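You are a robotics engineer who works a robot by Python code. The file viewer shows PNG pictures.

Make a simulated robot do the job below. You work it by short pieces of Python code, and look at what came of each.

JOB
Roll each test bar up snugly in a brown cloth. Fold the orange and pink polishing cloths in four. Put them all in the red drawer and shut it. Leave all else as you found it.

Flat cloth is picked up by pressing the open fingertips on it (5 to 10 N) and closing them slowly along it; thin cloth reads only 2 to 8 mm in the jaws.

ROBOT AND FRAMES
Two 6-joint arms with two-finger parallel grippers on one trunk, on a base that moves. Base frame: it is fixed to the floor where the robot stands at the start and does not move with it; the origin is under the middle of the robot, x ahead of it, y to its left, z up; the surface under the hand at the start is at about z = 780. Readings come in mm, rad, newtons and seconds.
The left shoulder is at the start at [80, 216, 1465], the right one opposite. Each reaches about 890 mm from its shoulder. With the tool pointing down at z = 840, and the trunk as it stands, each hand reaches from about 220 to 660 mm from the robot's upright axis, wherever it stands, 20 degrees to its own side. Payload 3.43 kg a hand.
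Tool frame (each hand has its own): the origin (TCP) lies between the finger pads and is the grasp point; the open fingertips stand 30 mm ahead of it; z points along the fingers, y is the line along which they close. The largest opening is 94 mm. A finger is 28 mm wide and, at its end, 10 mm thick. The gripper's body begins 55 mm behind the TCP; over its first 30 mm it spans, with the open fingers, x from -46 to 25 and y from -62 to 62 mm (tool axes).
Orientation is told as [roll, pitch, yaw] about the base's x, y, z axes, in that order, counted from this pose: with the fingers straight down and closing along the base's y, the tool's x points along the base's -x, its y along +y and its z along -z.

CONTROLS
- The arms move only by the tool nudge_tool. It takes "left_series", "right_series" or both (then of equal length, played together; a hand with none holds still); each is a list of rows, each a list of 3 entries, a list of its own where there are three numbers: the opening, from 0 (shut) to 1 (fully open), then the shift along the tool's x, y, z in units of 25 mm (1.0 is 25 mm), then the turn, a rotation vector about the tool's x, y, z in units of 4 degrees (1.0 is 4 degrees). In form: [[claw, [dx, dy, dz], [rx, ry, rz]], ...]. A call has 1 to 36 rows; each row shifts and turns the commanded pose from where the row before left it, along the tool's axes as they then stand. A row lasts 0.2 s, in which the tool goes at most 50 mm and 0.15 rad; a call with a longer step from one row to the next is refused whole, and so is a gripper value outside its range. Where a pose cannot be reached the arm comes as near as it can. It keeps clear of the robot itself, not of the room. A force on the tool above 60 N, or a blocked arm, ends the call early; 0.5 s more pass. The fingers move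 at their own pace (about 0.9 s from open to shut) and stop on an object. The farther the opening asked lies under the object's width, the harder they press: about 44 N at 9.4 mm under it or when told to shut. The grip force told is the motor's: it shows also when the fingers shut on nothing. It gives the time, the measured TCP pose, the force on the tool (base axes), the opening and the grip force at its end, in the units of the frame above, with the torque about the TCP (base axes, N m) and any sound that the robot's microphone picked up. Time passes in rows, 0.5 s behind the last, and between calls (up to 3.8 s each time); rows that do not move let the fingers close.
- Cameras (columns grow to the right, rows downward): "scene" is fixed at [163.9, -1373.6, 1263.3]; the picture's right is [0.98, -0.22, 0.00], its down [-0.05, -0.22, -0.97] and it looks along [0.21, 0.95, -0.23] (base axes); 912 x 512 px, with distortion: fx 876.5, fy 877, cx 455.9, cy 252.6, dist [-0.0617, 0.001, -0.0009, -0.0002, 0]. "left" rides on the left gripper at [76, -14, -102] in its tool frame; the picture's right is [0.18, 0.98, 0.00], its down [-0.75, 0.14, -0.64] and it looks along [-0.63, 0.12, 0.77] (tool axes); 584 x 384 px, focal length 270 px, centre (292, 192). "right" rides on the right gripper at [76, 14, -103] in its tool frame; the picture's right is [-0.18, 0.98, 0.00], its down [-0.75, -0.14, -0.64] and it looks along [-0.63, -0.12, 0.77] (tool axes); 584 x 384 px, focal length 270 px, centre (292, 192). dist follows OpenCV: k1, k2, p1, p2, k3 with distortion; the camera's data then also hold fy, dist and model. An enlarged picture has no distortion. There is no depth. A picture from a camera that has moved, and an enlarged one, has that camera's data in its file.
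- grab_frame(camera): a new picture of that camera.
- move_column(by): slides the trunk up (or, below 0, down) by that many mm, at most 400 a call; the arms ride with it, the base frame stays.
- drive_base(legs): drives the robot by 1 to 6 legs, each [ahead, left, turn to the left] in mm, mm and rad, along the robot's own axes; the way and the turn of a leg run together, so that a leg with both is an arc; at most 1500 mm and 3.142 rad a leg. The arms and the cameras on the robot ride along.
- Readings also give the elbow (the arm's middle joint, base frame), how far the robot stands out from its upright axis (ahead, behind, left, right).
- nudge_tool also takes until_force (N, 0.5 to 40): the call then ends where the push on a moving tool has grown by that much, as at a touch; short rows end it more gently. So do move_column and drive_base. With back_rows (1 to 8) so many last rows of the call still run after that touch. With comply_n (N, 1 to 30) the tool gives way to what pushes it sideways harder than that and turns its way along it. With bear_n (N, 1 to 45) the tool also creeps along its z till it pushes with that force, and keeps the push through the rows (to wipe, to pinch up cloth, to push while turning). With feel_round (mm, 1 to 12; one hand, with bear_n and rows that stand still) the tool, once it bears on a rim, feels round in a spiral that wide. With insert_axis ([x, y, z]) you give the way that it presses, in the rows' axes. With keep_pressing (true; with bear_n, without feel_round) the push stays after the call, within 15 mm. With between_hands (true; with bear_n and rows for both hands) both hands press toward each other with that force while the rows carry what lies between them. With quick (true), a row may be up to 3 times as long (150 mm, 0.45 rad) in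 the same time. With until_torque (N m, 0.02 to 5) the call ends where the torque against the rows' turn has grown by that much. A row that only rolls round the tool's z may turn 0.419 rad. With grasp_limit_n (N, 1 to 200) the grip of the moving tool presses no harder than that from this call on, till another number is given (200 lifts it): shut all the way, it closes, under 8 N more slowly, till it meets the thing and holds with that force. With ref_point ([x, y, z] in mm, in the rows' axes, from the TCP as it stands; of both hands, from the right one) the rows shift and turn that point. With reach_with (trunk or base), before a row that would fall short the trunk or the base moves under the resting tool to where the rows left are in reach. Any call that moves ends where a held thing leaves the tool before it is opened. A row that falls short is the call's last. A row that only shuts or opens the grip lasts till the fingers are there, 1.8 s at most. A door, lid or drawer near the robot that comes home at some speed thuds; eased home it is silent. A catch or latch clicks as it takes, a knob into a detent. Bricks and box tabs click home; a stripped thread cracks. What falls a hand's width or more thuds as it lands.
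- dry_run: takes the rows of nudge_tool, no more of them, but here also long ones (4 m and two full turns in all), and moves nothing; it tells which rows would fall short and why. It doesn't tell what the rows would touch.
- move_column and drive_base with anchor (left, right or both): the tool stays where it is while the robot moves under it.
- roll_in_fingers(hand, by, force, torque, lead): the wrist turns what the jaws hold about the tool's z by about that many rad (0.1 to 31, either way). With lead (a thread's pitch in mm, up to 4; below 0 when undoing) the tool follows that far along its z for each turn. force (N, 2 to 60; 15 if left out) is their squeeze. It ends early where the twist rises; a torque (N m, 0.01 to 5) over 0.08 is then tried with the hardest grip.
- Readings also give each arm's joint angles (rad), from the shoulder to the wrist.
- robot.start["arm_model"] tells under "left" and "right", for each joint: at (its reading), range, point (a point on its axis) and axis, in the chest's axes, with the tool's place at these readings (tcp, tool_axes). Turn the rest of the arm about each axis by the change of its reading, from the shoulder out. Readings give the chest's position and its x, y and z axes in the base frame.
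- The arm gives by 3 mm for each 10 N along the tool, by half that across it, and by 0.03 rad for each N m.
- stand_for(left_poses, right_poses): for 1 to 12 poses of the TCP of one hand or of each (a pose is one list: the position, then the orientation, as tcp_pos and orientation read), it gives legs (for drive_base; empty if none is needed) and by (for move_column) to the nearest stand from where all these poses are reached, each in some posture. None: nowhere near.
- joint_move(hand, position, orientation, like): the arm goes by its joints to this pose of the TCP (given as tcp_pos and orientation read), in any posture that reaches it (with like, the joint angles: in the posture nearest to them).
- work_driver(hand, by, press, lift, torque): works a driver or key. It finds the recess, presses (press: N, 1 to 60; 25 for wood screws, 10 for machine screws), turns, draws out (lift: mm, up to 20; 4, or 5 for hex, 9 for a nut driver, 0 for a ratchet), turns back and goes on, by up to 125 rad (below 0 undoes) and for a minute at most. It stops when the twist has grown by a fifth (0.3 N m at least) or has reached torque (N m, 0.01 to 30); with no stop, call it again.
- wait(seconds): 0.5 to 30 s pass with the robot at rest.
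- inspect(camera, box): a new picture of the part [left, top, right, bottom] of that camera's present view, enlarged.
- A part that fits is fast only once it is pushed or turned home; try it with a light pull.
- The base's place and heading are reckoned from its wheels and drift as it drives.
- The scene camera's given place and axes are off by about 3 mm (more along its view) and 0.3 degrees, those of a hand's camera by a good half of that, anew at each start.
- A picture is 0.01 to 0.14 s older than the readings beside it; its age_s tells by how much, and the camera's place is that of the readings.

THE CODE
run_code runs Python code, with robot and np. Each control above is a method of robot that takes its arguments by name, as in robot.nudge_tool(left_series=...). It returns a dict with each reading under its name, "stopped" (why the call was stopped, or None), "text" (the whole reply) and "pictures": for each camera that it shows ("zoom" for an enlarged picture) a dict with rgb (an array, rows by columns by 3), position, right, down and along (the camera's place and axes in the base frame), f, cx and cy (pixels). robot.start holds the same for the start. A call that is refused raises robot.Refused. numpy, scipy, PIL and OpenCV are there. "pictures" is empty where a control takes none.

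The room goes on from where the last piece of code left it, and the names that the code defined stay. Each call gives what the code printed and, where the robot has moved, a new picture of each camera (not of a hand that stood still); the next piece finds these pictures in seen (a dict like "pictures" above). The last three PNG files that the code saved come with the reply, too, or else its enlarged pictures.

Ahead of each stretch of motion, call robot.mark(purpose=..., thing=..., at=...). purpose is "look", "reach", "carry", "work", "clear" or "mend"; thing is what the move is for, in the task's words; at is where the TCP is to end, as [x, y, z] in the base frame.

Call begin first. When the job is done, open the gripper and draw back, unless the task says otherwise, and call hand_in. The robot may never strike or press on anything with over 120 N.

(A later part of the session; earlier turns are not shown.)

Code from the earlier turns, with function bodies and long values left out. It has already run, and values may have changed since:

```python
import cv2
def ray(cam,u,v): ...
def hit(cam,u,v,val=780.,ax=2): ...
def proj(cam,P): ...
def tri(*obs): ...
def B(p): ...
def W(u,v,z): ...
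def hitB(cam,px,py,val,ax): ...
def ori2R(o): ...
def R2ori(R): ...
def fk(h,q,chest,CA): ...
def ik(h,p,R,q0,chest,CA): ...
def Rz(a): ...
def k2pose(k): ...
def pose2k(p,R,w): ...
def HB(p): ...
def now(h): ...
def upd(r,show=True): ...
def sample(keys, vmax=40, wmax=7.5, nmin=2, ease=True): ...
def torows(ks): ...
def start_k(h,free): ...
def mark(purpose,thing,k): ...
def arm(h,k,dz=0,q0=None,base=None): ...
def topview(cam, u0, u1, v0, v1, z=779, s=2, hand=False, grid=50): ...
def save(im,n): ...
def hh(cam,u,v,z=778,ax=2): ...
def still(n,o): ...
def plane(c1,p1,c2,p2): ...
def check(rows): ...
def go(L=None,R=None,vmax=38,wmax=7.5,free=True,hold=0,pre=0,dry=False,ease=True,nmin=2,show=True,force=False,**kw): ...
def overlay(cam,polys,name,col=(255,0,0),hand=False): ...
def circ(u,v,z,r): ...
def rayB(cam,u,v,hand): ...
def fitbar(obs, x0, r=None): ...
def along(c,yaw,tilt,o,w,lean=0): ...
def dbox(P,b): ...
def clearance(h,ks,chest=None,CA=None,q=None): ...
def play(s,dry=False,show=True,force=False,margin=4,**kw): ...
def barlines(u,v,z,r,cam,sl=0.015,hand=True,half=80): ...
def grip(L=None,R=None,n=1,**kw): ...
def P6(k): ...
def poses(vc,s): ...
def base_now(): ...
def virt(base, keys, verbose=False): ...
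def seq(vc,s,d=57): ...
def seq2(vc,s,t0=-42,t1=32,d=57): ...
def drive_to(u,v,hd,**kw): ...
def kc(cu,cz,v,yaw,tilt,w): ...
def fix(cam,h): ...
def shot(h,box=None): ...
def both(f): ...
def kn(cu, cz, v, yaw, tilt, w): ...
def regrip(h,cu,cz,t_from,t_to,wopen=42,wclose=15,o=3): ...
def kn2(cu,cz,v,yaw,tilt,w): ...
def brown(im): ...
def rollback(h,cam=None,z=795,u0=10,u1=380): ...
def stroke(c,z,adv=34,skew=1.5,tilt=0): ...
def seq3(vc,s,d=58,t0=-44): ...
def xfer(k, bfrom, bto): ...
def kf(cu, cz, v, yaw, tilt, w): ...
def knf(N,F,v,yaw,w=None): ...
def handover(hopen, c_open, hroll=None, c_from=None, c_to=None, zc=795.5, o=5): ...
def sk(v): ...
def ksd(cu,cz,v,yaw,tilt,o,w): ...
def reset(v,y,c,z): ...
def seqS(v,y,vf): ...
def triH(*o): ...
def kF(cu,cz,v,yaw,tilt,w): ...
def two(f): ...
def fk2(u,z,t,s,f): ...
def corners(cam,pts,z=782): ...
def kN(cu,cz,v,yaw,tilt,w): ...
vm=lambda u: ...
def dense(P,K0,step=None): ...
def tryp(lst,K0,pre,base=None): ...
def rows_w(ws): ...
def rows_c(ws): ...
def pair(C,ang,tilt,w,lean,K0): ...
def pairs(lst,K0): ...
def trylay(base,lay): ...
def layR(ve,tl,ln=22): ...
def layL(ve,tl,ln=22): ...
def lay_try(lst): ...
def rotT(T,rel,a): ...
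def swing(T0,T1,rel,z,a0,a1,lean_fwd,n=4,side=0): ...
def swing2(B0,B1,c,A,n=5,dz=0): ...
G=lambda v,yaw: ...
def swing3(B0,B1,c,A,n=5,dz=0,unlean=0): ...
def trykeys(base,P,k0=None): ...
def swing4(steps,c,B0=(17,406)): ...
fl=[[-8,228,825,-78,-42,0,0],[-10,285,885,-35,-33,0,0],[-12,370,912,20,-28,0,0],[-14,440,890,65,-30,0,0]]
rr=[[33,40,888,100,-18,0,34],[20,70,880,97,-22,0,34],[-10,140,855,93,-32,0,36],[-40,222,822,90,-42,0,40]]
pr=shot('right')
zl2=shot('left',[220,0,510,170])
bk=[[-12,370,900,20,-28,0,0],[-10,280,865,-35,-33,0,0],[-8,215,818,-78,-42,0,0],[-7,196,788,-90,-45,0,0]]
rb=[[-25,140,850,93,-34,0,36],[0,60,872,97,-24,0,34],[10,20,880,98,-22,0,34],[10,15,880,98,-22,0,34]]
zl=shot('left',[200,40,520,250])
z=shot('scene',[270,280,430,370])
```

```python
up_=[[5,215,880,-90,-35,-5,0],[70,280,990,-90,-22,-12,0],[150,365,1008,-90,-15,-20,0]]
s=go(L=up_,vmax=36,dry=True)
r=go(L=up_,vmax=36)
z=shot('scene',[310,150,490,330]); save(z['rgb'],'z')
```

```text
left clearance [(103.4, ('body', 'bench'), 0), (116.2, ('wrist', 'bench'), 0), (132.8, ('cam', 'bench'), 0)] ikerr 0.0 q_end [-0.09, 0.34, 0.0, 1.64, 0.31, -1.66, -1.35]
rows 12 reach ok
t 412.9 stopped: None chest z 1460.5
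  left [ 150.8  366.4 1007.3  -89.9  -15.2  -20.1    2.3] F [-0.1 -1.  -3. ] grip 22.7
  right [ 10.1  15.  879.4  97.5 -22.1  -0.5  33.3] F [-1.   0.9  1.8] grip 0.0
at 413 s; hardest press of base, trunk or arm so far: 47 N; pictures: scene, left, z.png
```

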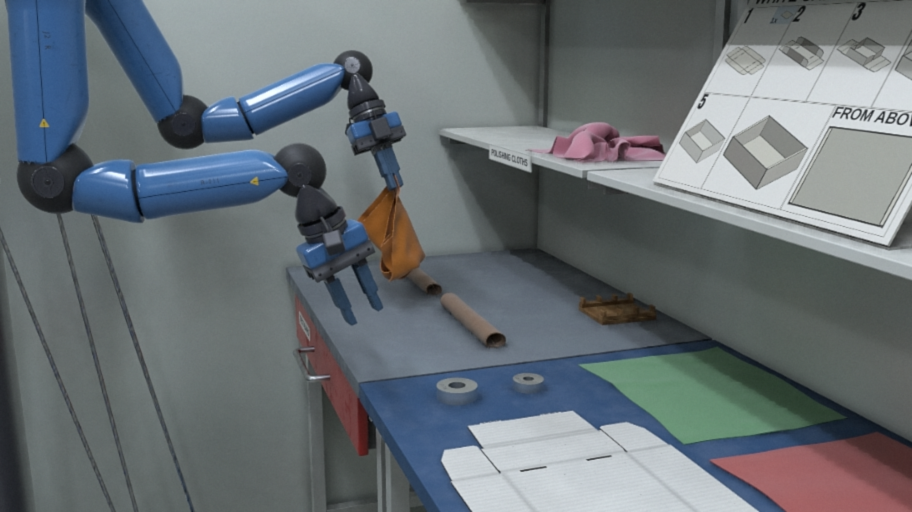

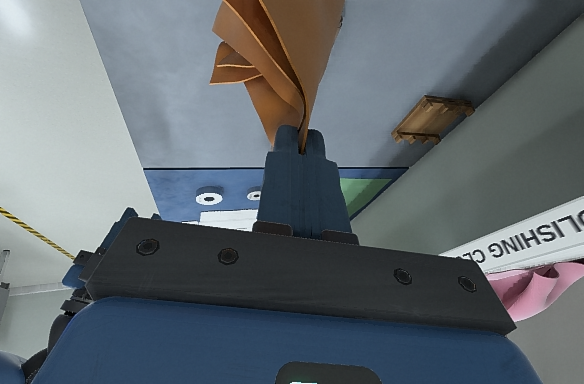

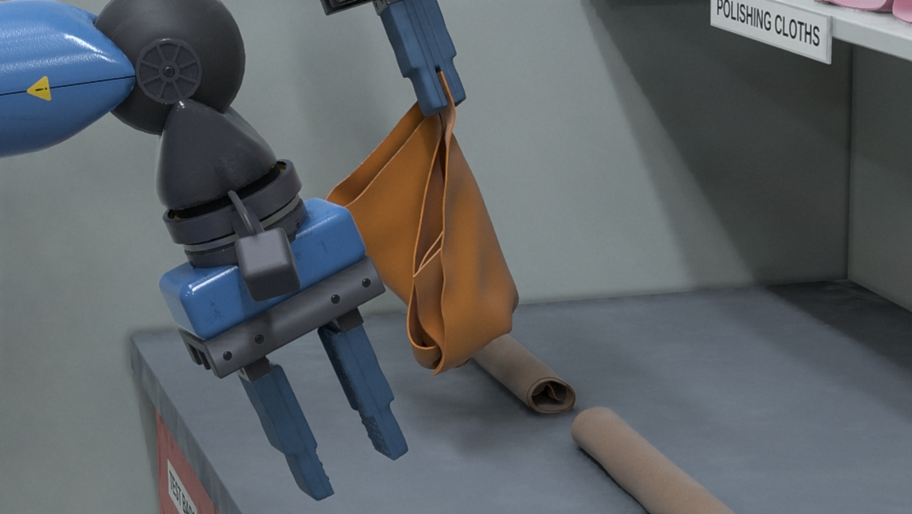

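```python
dn=[[146,360,958,-90,-20,-15,0],[100,312,890,-90,-30,-8,0],[42,258,826,-90,-40,-3,0],[-5,226,789,-90,-45,0,0]]
r=go(L=dn,vmax=26)
zl=shot('left',[200,20,520,230]); save(cv2.resize(zl['rgb'],None,fx=1.5,fy=1.5),'zl')
z=shot('scene',[270,270,430,360]); save(z['rgb'],'z')
```

```text
t 419.8 stopped: None chest z 1460.5
  left [ -5.7 225.6 789.8 -90.2 -44.9  -0.4   2.2] F [1.7 0.8 0. ] grip 23.1
  right [ 10.   14.9 879.4  97.5 -22.1  -0.5  33.3] F [-1.   1.   1.8] grip 0.1
at 420 s; hardest press of base, trunk or arm so far: 47 N; pictures: scene, left, zl.png, z.png
```

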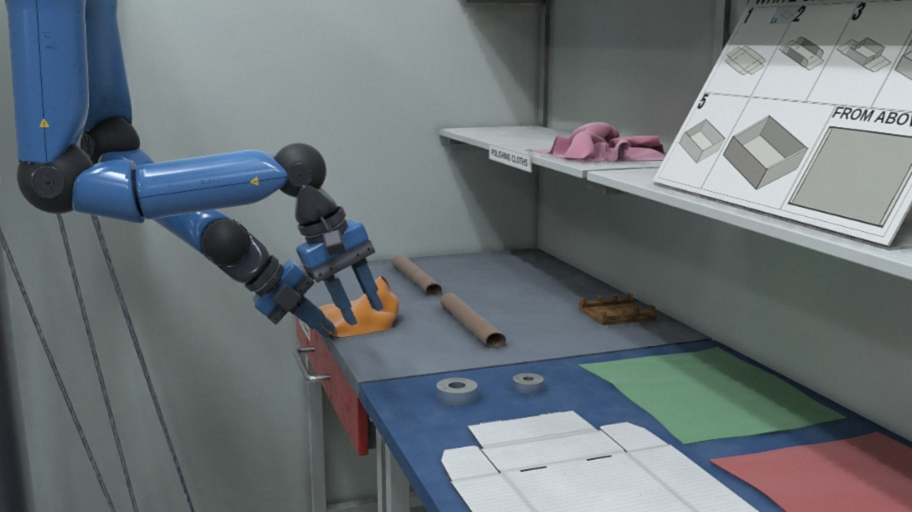

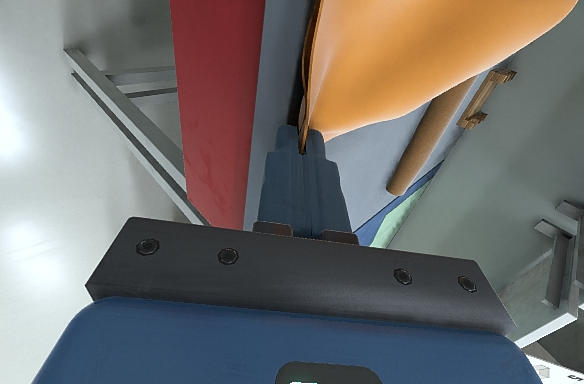

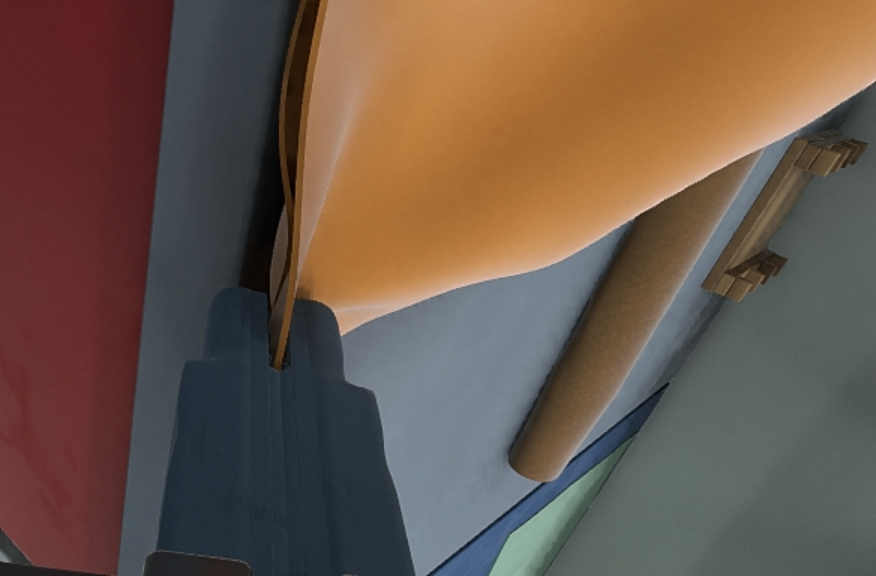

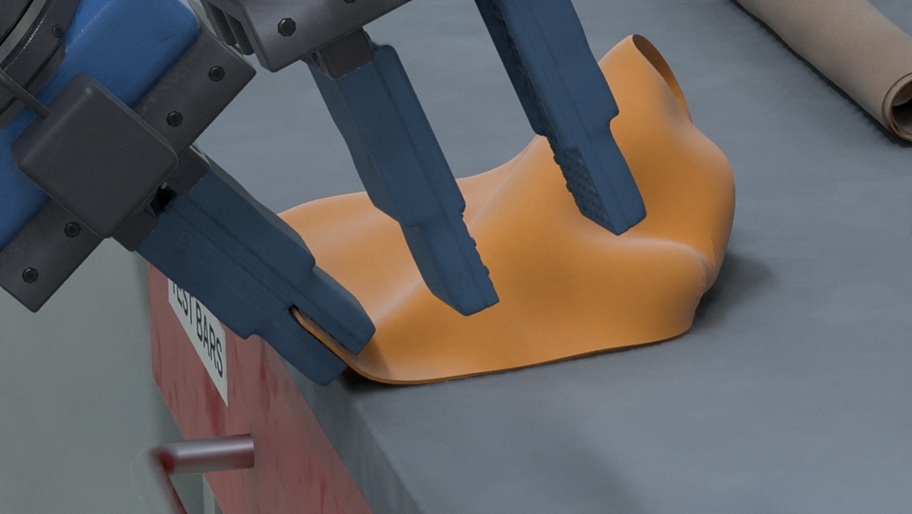

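```python
r=grip(L=14)
r=go(L=[[-9,226,779,-90,-45,0,38]],vmax=6,ease=False,hold=1)
zl=shot('left',[210,50,400,190]); save(cv2.resize(zl['rgb'],None,fx=1.7,fy=1.7),'zl')
z=shot('scene',[290,305,370,360]); save(z['rgb'],'z')
```

```text
t 420.5 stopped: None chest z 1460.5
  left [ -6.1 225.5 789.3 -90.2 -45.    0.   14.3] F [ 1.8  0.5 -0.2] grip 0.1
  right [  9.9  14.9 879.4  97.5 -22.1  -0.5  33.3] F [-1.   1.   1.7] grip 0.0
  > left_mean force: [1.63, 0.71, -0.21]
  > right_mean force: [-1.13, 0.85, 1.74]
t 421.5 stopped: None chest z 1460.5
  left [ -8.9 225.7 779.1 -90.2 -44.9  -0.4  38.3] F [1.8 1.5 0.4] grip 0.0
  right [ 10.   14.8 879.4  97.5 -22.1  -0.5  33.3] F [-0.9  0.9  1.7] grip 0.1
at 422 s; hardest press of base, trunk or arm so far: 47 N; pictures: scene, left, zl.png, z.png
```

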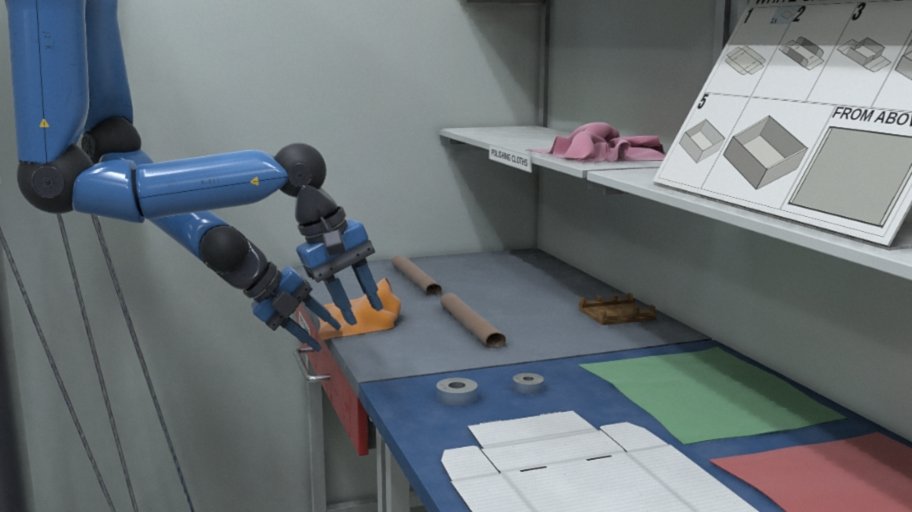

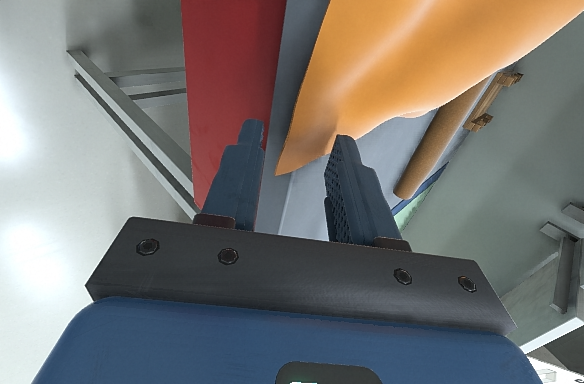

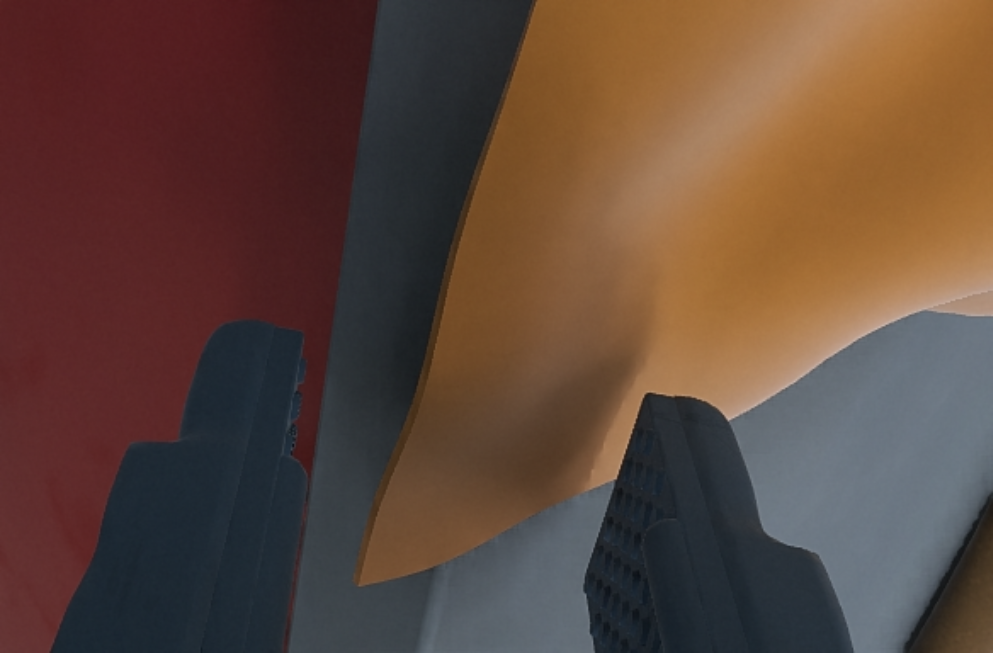

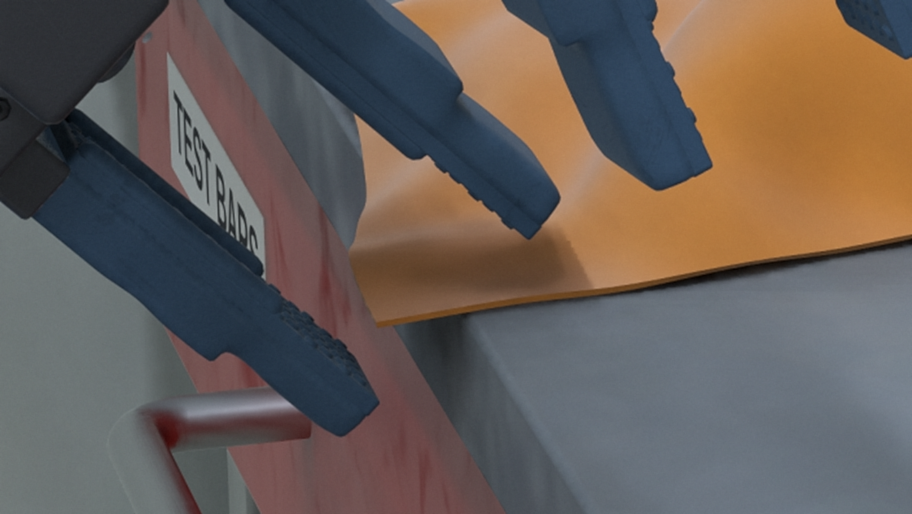

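```python
r=go(L=[[-9.5,223,783.5,-90,-45,0,30]],vmax=6,ease=False,show=False)
r=grip(L=0)
r=go(L=[[-10,226,800,-86,-44,0,0],[-10,240,835,-68,-40,0,0]],vmax=18)
zl=shot('left',[190,10,450,190]); save(cv2.resize(zl['rgb'],None,fx=1.7,fy=1.7),'zl')
z=shot('scene',[280,280,420,360]); save(z['rgb'],'z')
```

```text
t 424.0 stopped: None chest z 1460.5
  left [-10.  223.4 783.1 -90.2 -45.    0.1   1.8] F [ 1.5  2.3 -0.2] grip 24.2
  right [  9.8  14.9 879.5  97.5 -22.1  -0.5  33.3] F [-1.   1.   1.7] grip 0.0
  > left_mean force: [1.65, 2.17, -0.57]
  > right_mean force: [-1.08, 0.85, 1.73]
t 425.4 stopped: None chest z 1460.5
  left [-10.3 239.9 835.7 -68.  -39.7  -0.1   1.8] F [ 2.5  0.8 -2.5] grip 23.8
  right [  9.9  14.9 879.4  97.5 -22.1  -0.5  33.3] F [-0.9  0.9  1.7] grip 0.0
at 425 s; hardest press of base, trunk or arm so far: 47 N; pictures: scene, left, zl.png, z.png
```

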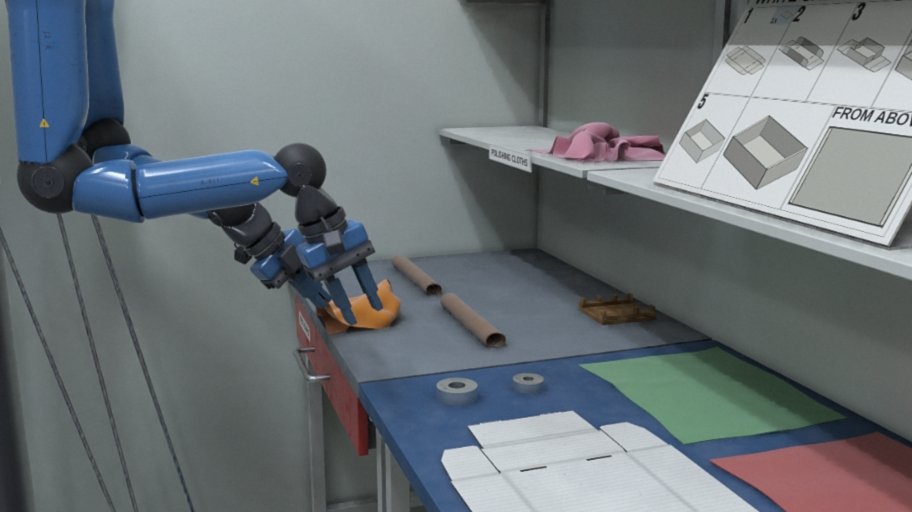

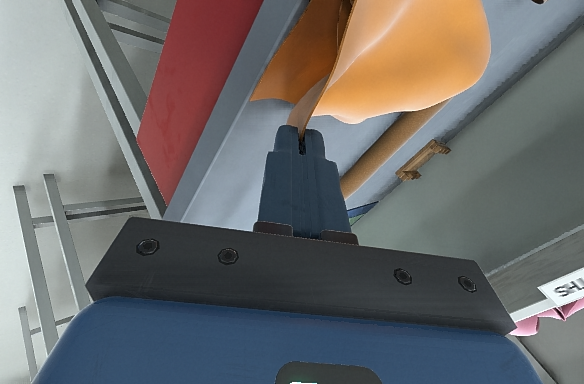

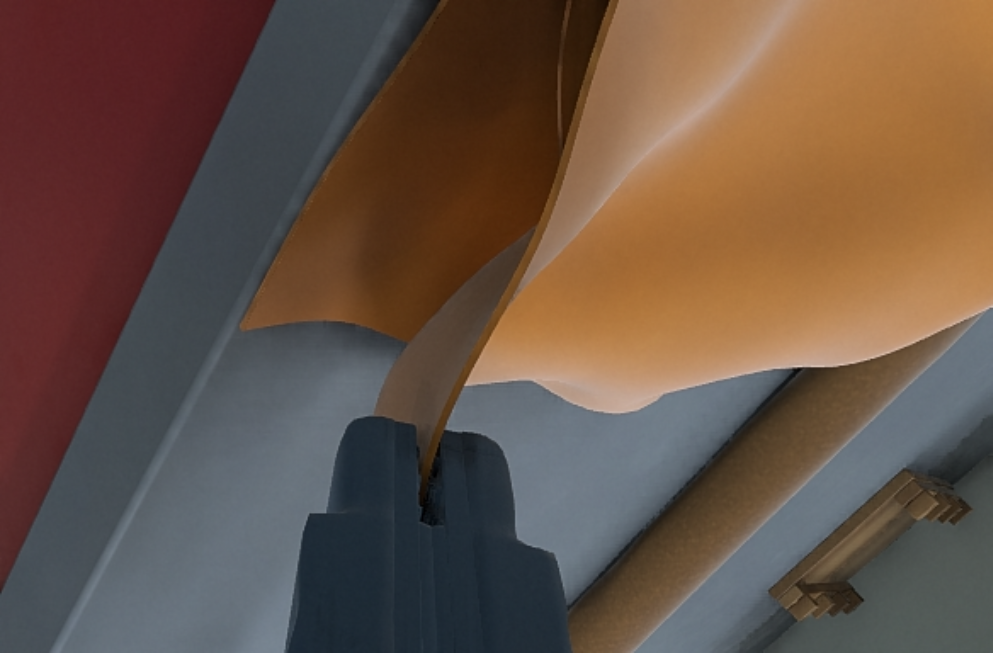

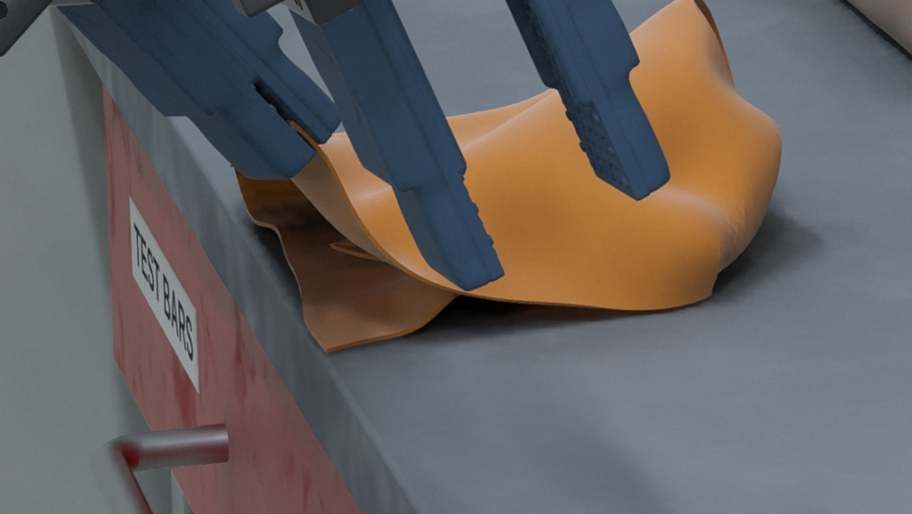

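```python
fl=[[-12,295,888,-25,-33,0,0],[-15,370,908,28,-28,0,0],[-18,425,893,68,-30,0,0]]
rr=[[10,60,872,96,-25,0,40],[0,150,850,92,-36,0,56],[-10,225,815,90,-44,0,62]]
r=go(L=fl,R=rr,vmax=30,wmax=8)
pr=shot('right'); pl=shot('left')
save(topview(pr,-60,200,160,460,z=781,s=3,hand=True,grid=20),'t')
z=shot('scene',[270,230,450,360]); save(z['rgb'],'z')
```

```text
t 429.6 stopped: None chest z 1460.5
  left [-18.2 425.5 892.7  68.1 -30.1   0.1   1.8] F [1.5 0.  0.2] grip 24.1
  right [-11.2 225.2 816.8  90.6 -43.8   0.6  61.3] F [-0.3 -0.8  3.5] grip 0.0
at 430 s; hardest press of base, trunk or arm so far: 47 N; pictures: scene, right, left, t.png, z.png
```

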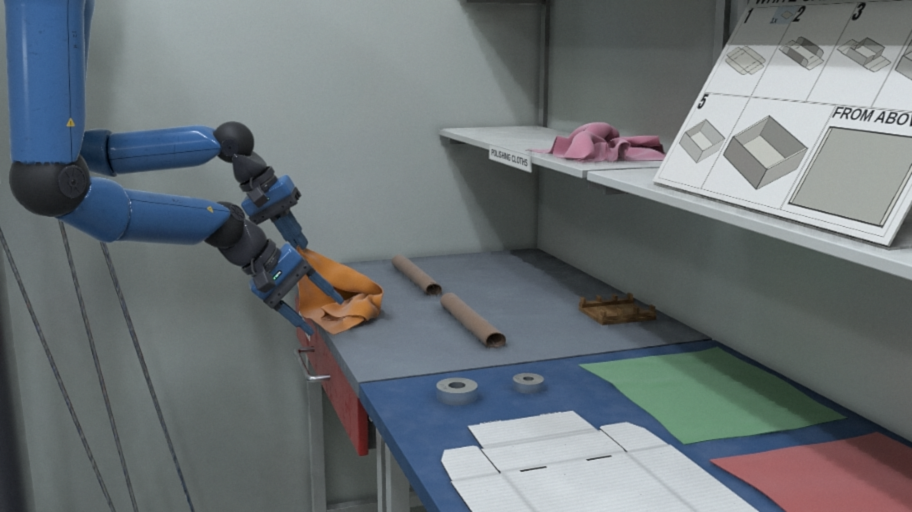

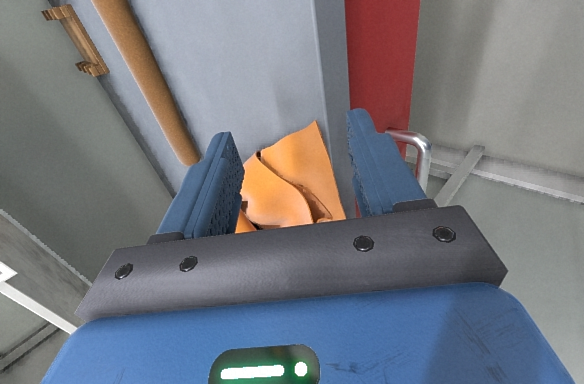

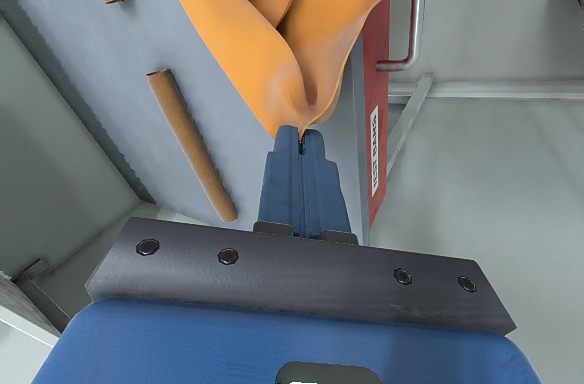

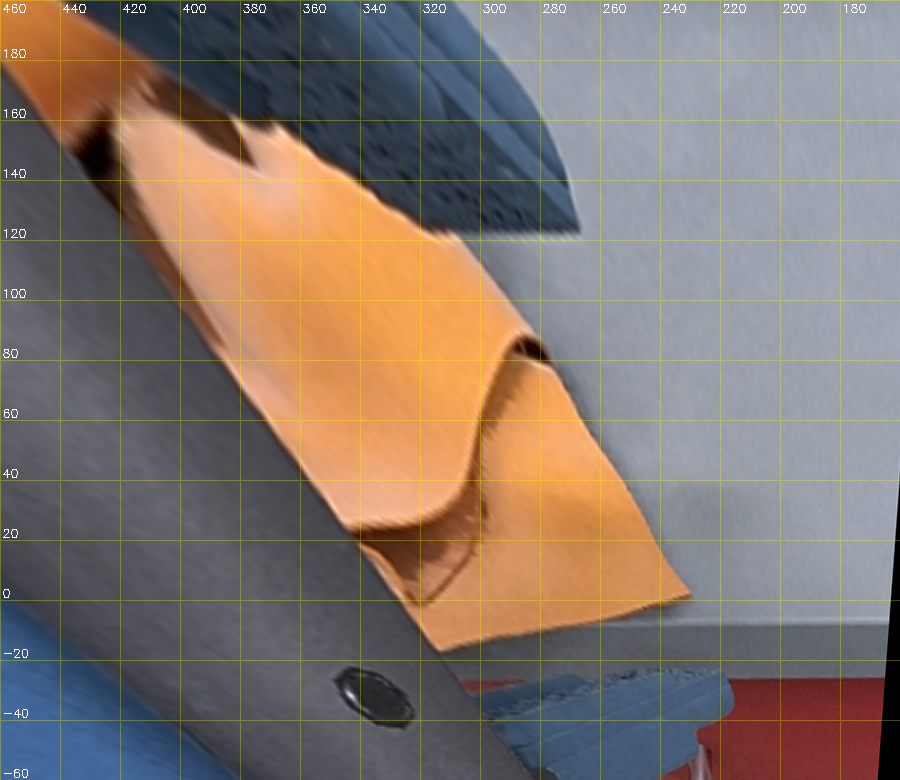

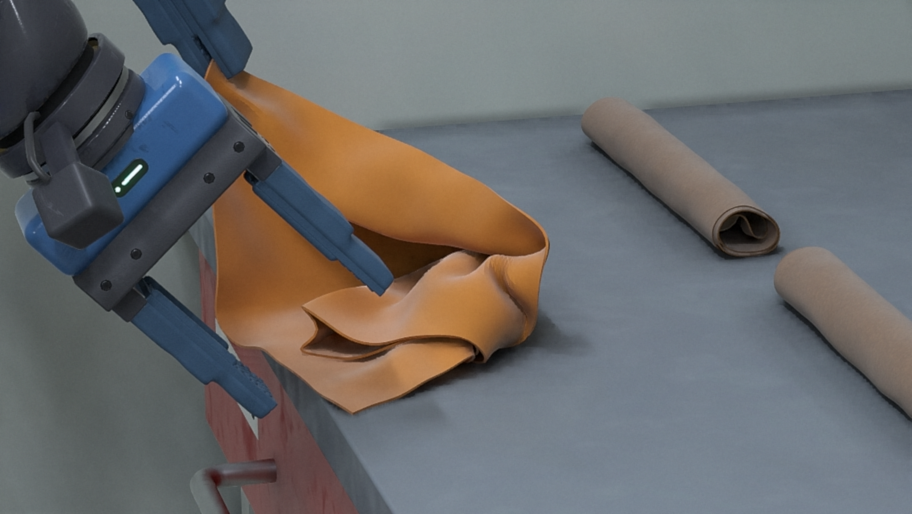

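```python
vB=249
mark('reach','orange polishing cloth',[-6,vB,787,90,-45,0,0])
r=go(R=[kF(17,800,vB-3,90,-45,62),kF(15,780,vB,90,-45,62)],vmax=[20,10],show=True)
r=go(R=[kF(-5,780,vB,90,-45,62)],vmax=8,free=False)
pr=shot('right')
save(topview(pr,-60,100,200,340,z=780,s=5,hand=True,grid=20),'t')
z=shot('scene',[280,295,380,365]); save(z['rgb'],'z')
```

```text
t 431.4 stopped: None chest z 1460.6
  left [-18.6 425.3 893.   68.  -30.1   0.2   1.8] F [1.6 0.  0.2] grip 24.1
  right [ -6.7 249.5 759.7  89.7 -45.5  -0.1  61.7] F [ 1.  -0.   9.3] grip 2.1
t 432.4 stopped: None chest z 1460.5
  left [-18.6 425.4 892.6  68.  -30.1   0.2   1.8] F [ 1.4 -0.   0.2] grip 24.0
  right [-26.1 250.4 759.5  89.9 -45.6   0.1  61.8] F [1.8 1.  8.5] grip 2.5
at 433 s; hardest press of base, trunk or arm so far: 47 N; pictures: scene, right, t.png, z.png
```

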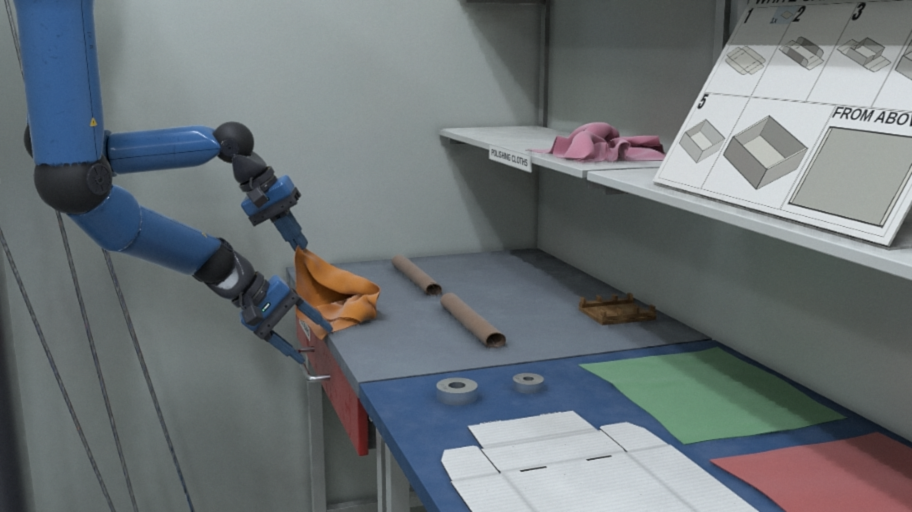

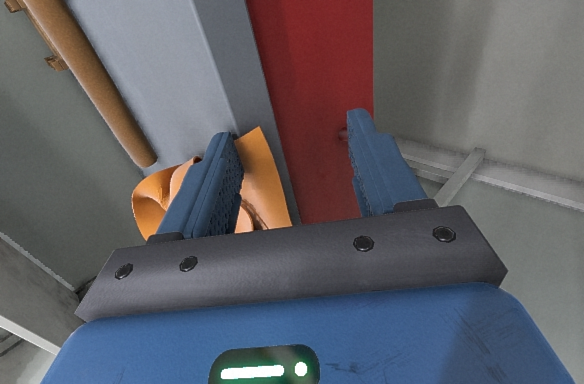

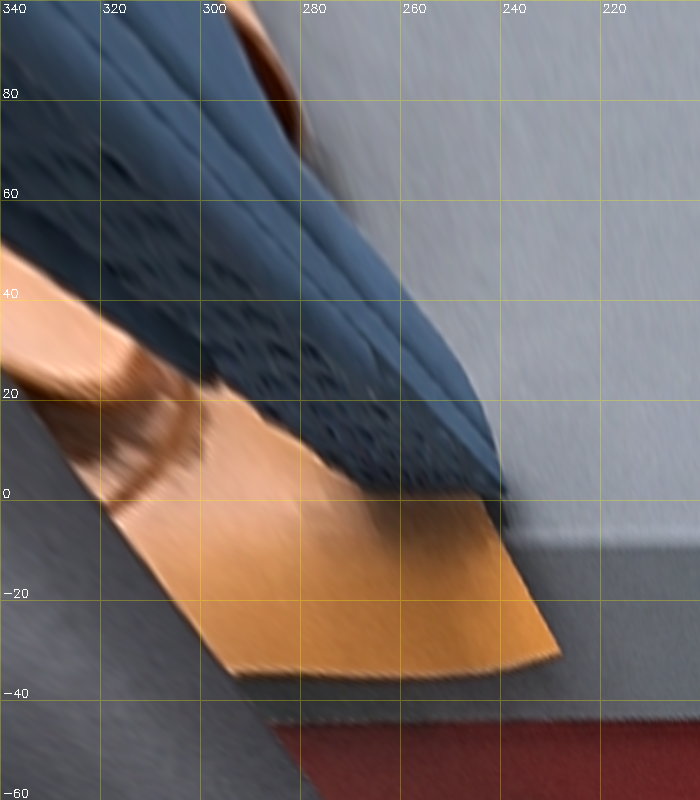

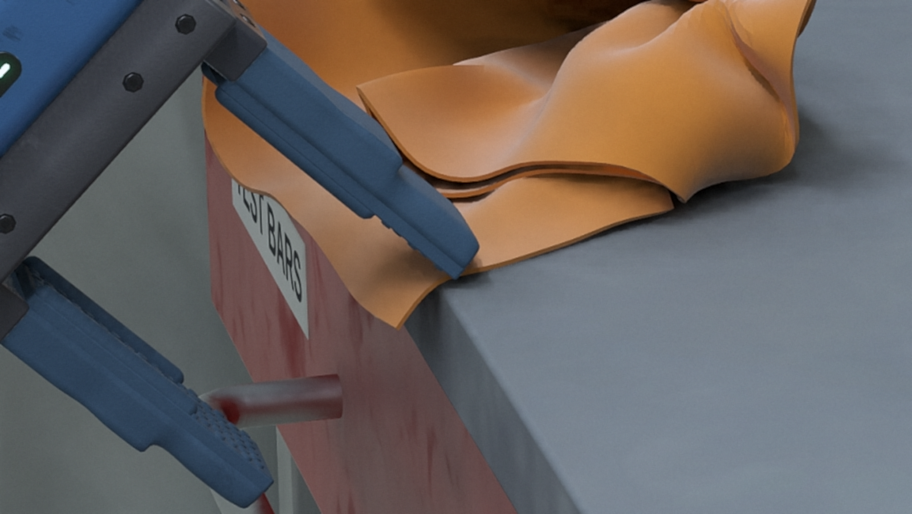

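```python
vB=250
ks=[kN(-38,744,vB,90,-47,62),kN(-11,753,vB,90,-50,62),kN(-12,764,vB,90,-50,56),kN(-15,776,vB,90,-48,44),[-5,vB,788.5,90,-45,0,28]]
r=go(R=ks,vmax=[16,16,8,8,9],show=False)
zr=shot('right',[200,60,400,200]); save(cv2.resize(zr['rgb'],None,fx=1.5,fy=1.5),'zr0')
r=grip(R=0)
zr=shot('right',[200,60,400,200]); save(cv2.resize(zr['rgb'],None,fx=1.5,fy=1.5),'zr')
z=shot('scene',[280,295,380,365]); save(z['rgb'],'z')
```

```text
t 436.7 stopped: None chest z 1460.5
  left [-18.4 425.4 892.4  68.  -30.1   0.2   1.8] F [ 1.6 -0.1  0.2] grip 24.2
  right [ -5.4 248.4 785.9  89.9 -44.2  -0.2   1.9] F [-1.4 -0.6  1.4] grip 21.9
  > left_mean force: [1.56, 0.18, 0.2]
  > right_mean force: [-0.88, -1.1, 1.74]
at 437 s; hardest press of base, trunk or arm so far: 47 N; pictures: scene, right, zr0.png, zr.png, z.png
```

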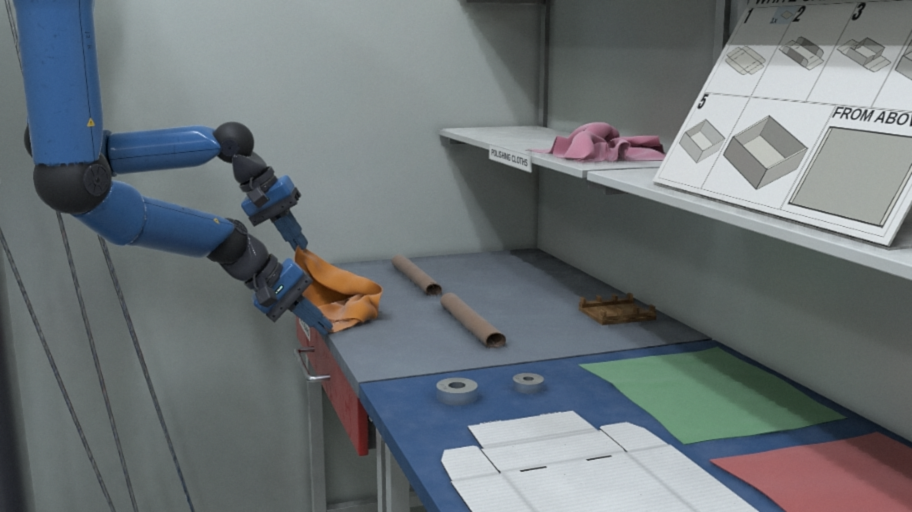

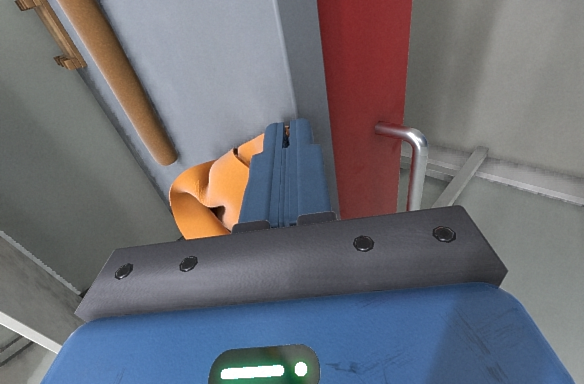

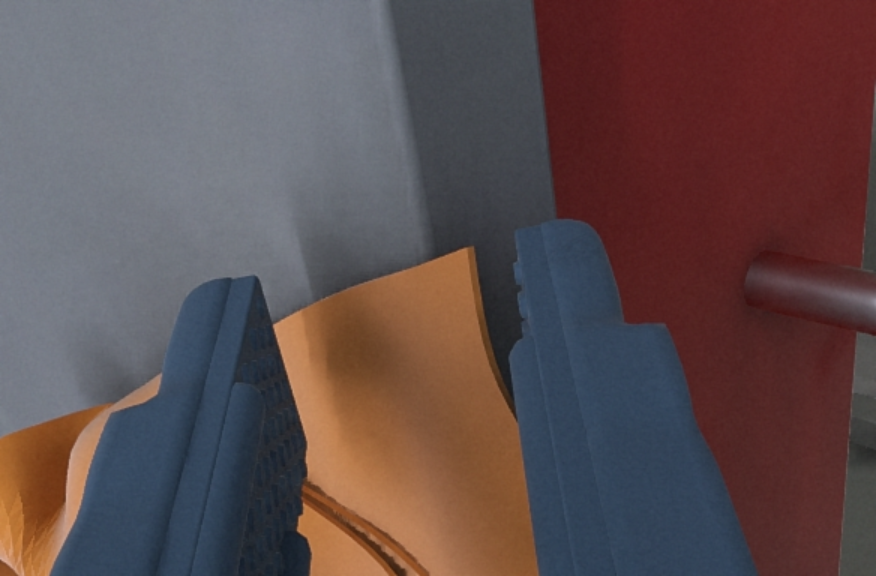

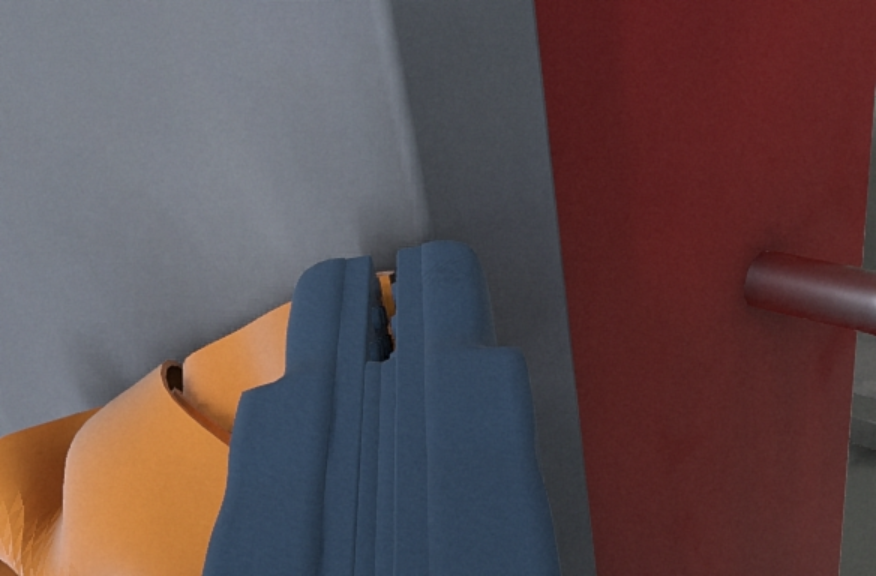

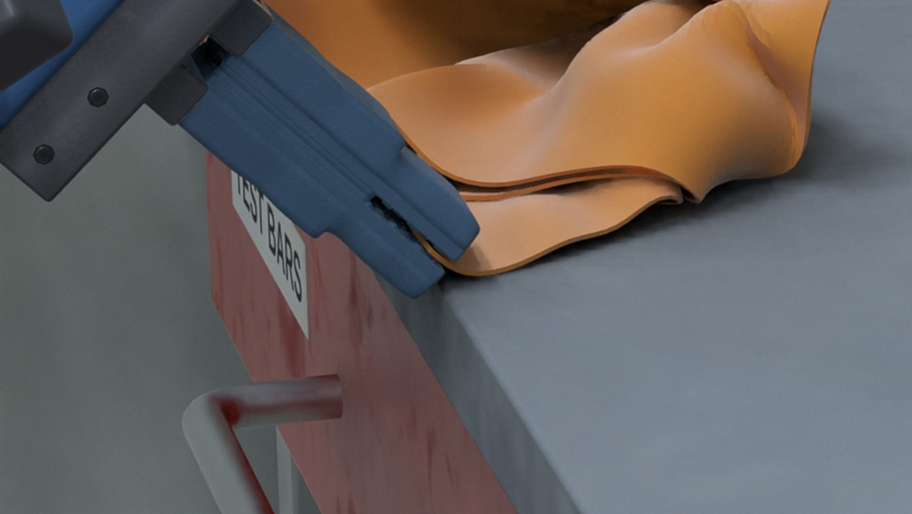

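```python
VO=272; HW=132
Lk=[[-10,428,930,80,-30,0,0],[-8,420,1010,88,-28,0,0],[-15,VO+HW,1105,90,-26,0,0]]
Rk=[[-5,228,860,90,-38,0,0],[-8,175,990,90,-30,0,0],[-15,VO-HW,1105,90,-26,0,0]]
print([round(float(np.linalg.norm(np.array(a[:3])-b[:3]))) for a,b in zip(Lk,Rk)])
foldL=lambda VO,HW,s:[[u,VO+s*HW,z,90,t,0,0] for u,z,t in ((5,1072,-26),(135,938,-26),(110,908,-30),(67,870,-32),(39,826,-28),(26,792,-22))]
s=go(L=Lk+foldL(VO,HW,1),R=Rk+foldL(VO,HW,-1),vmax=45,dry=True)
mark('mend','orange polishing cloth',Lk[-1])
r=go(L=Lk,R=Rk,vmax=34)
z=shot('scene',[200,110,440,350]); save(z['rgb'],'z')
```

```text
[212, 246, 264]
left clearance [(88.6, ('body', 'bench'), 21), (101.3, ('wrist', 'bench'), 21), (123.4, ('cam', 'bench'), 21)] ikerr 0.0 q_end [-0.26, -0.07, 0.0, 1.48, -0.11, -1.04, 1.87]
right clearance [(88.6, ('body', 'bench'), 21), (101.3, ('wrist', 'bench'), 21), (116.6, ('cam', 'bench'), 21)] ikerr 0.0 q_end [-0.27, -0.07, 0.0, 1.48, -0.12, -1.04, -1.26]
rows 22 reach ok
t 439.6 stopped: None chest z 1460.4
  left [ -15.4  405.1 1104.6   90.1  -26.     0.1    1.8] F [ 0.5  0.3 -1.8] grip 23.8
  right [ -16.5  140.5 1105.6   90.1  -26.2    0.1    1.9] F [ 0.4  0.1 -1.6] grip 22.8
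at 440 s; hardest press of base, trunk or arm so far: 47 N; pictures: scene, right, left, z.png
```

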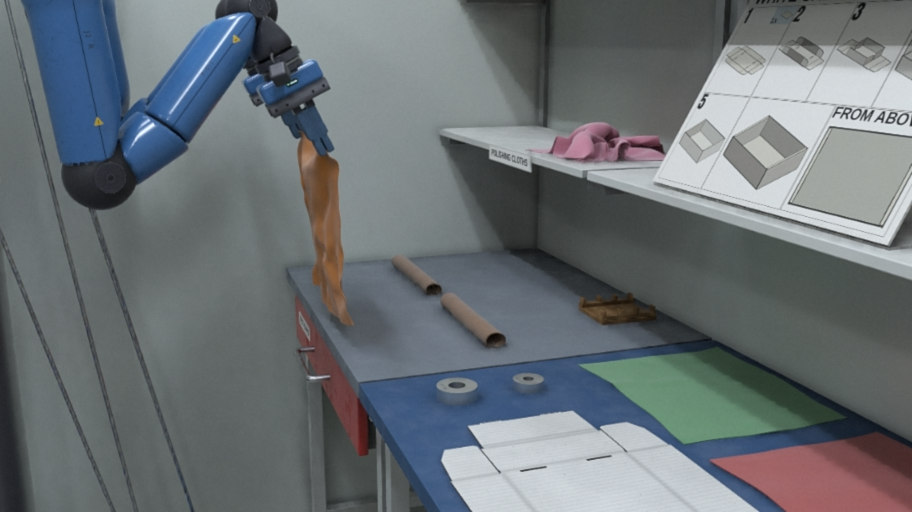

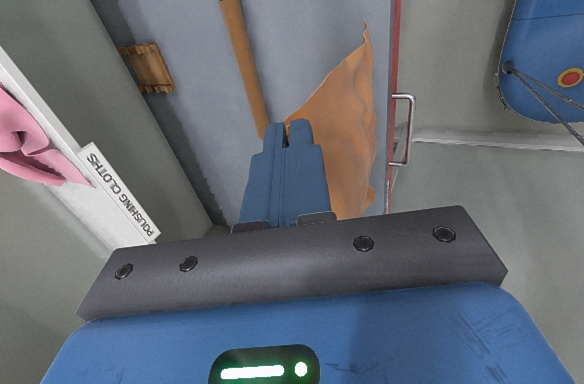

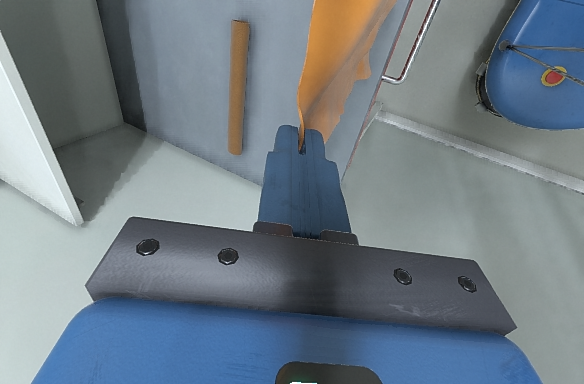

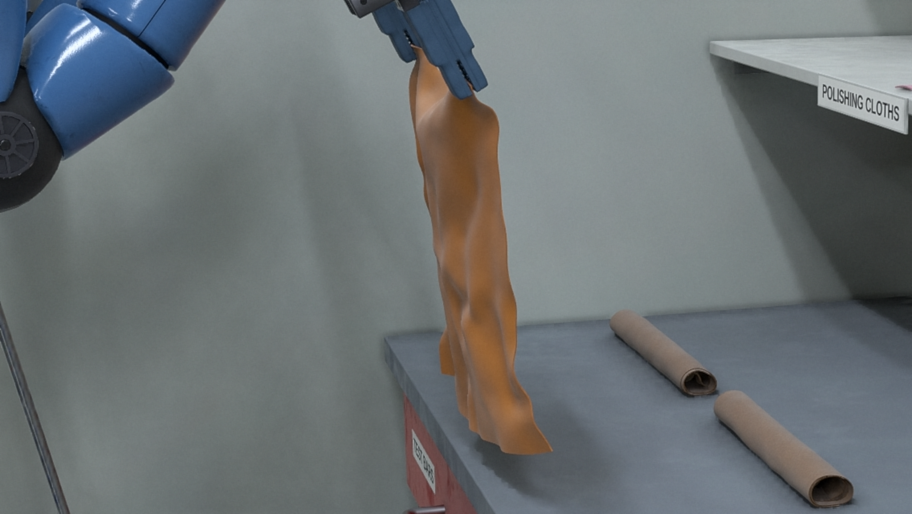

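```python
HW=135
pth=lambda s:[[u,VO+s*HW,z,90,-26,0,0] for u,z in ((-48,1090),(-52,1050),(5,1043),(58,1038),(98,988),(130,938))]
mark('work','orange polishing cloth',pth(1)[-1])
r=go(**two(pth),vmax=24)
z=shot('scene',[260,200,460,370]); save(z['rgb'],'z')
pl=shot('left'); pr=shot('right')
save(topview(pr,-60,200,80,460,z=781,s=3,hand=True,grid=20),'t'); save(topview(pl,-60,200,80,460,z=781,s=3,hand=True,grid=20),'t2')
```

```text
t 443.9 stopped: None chest z 1460.5
  left [130.3 405.8 938.8  90.1 -26.1   0.1   1.8] F [ 1.9  1.1 -0.9] grip 23.9
  right [130.2 136.9 938.2  90.  -26.2   0.    1.9] F [-0.7 -0.5  3.4] grip 22.4
at 444 s; hardest press of base, trunk or arm so far: 47 N; pictures: scene, right, left, z.png, t.png, t2.png
```

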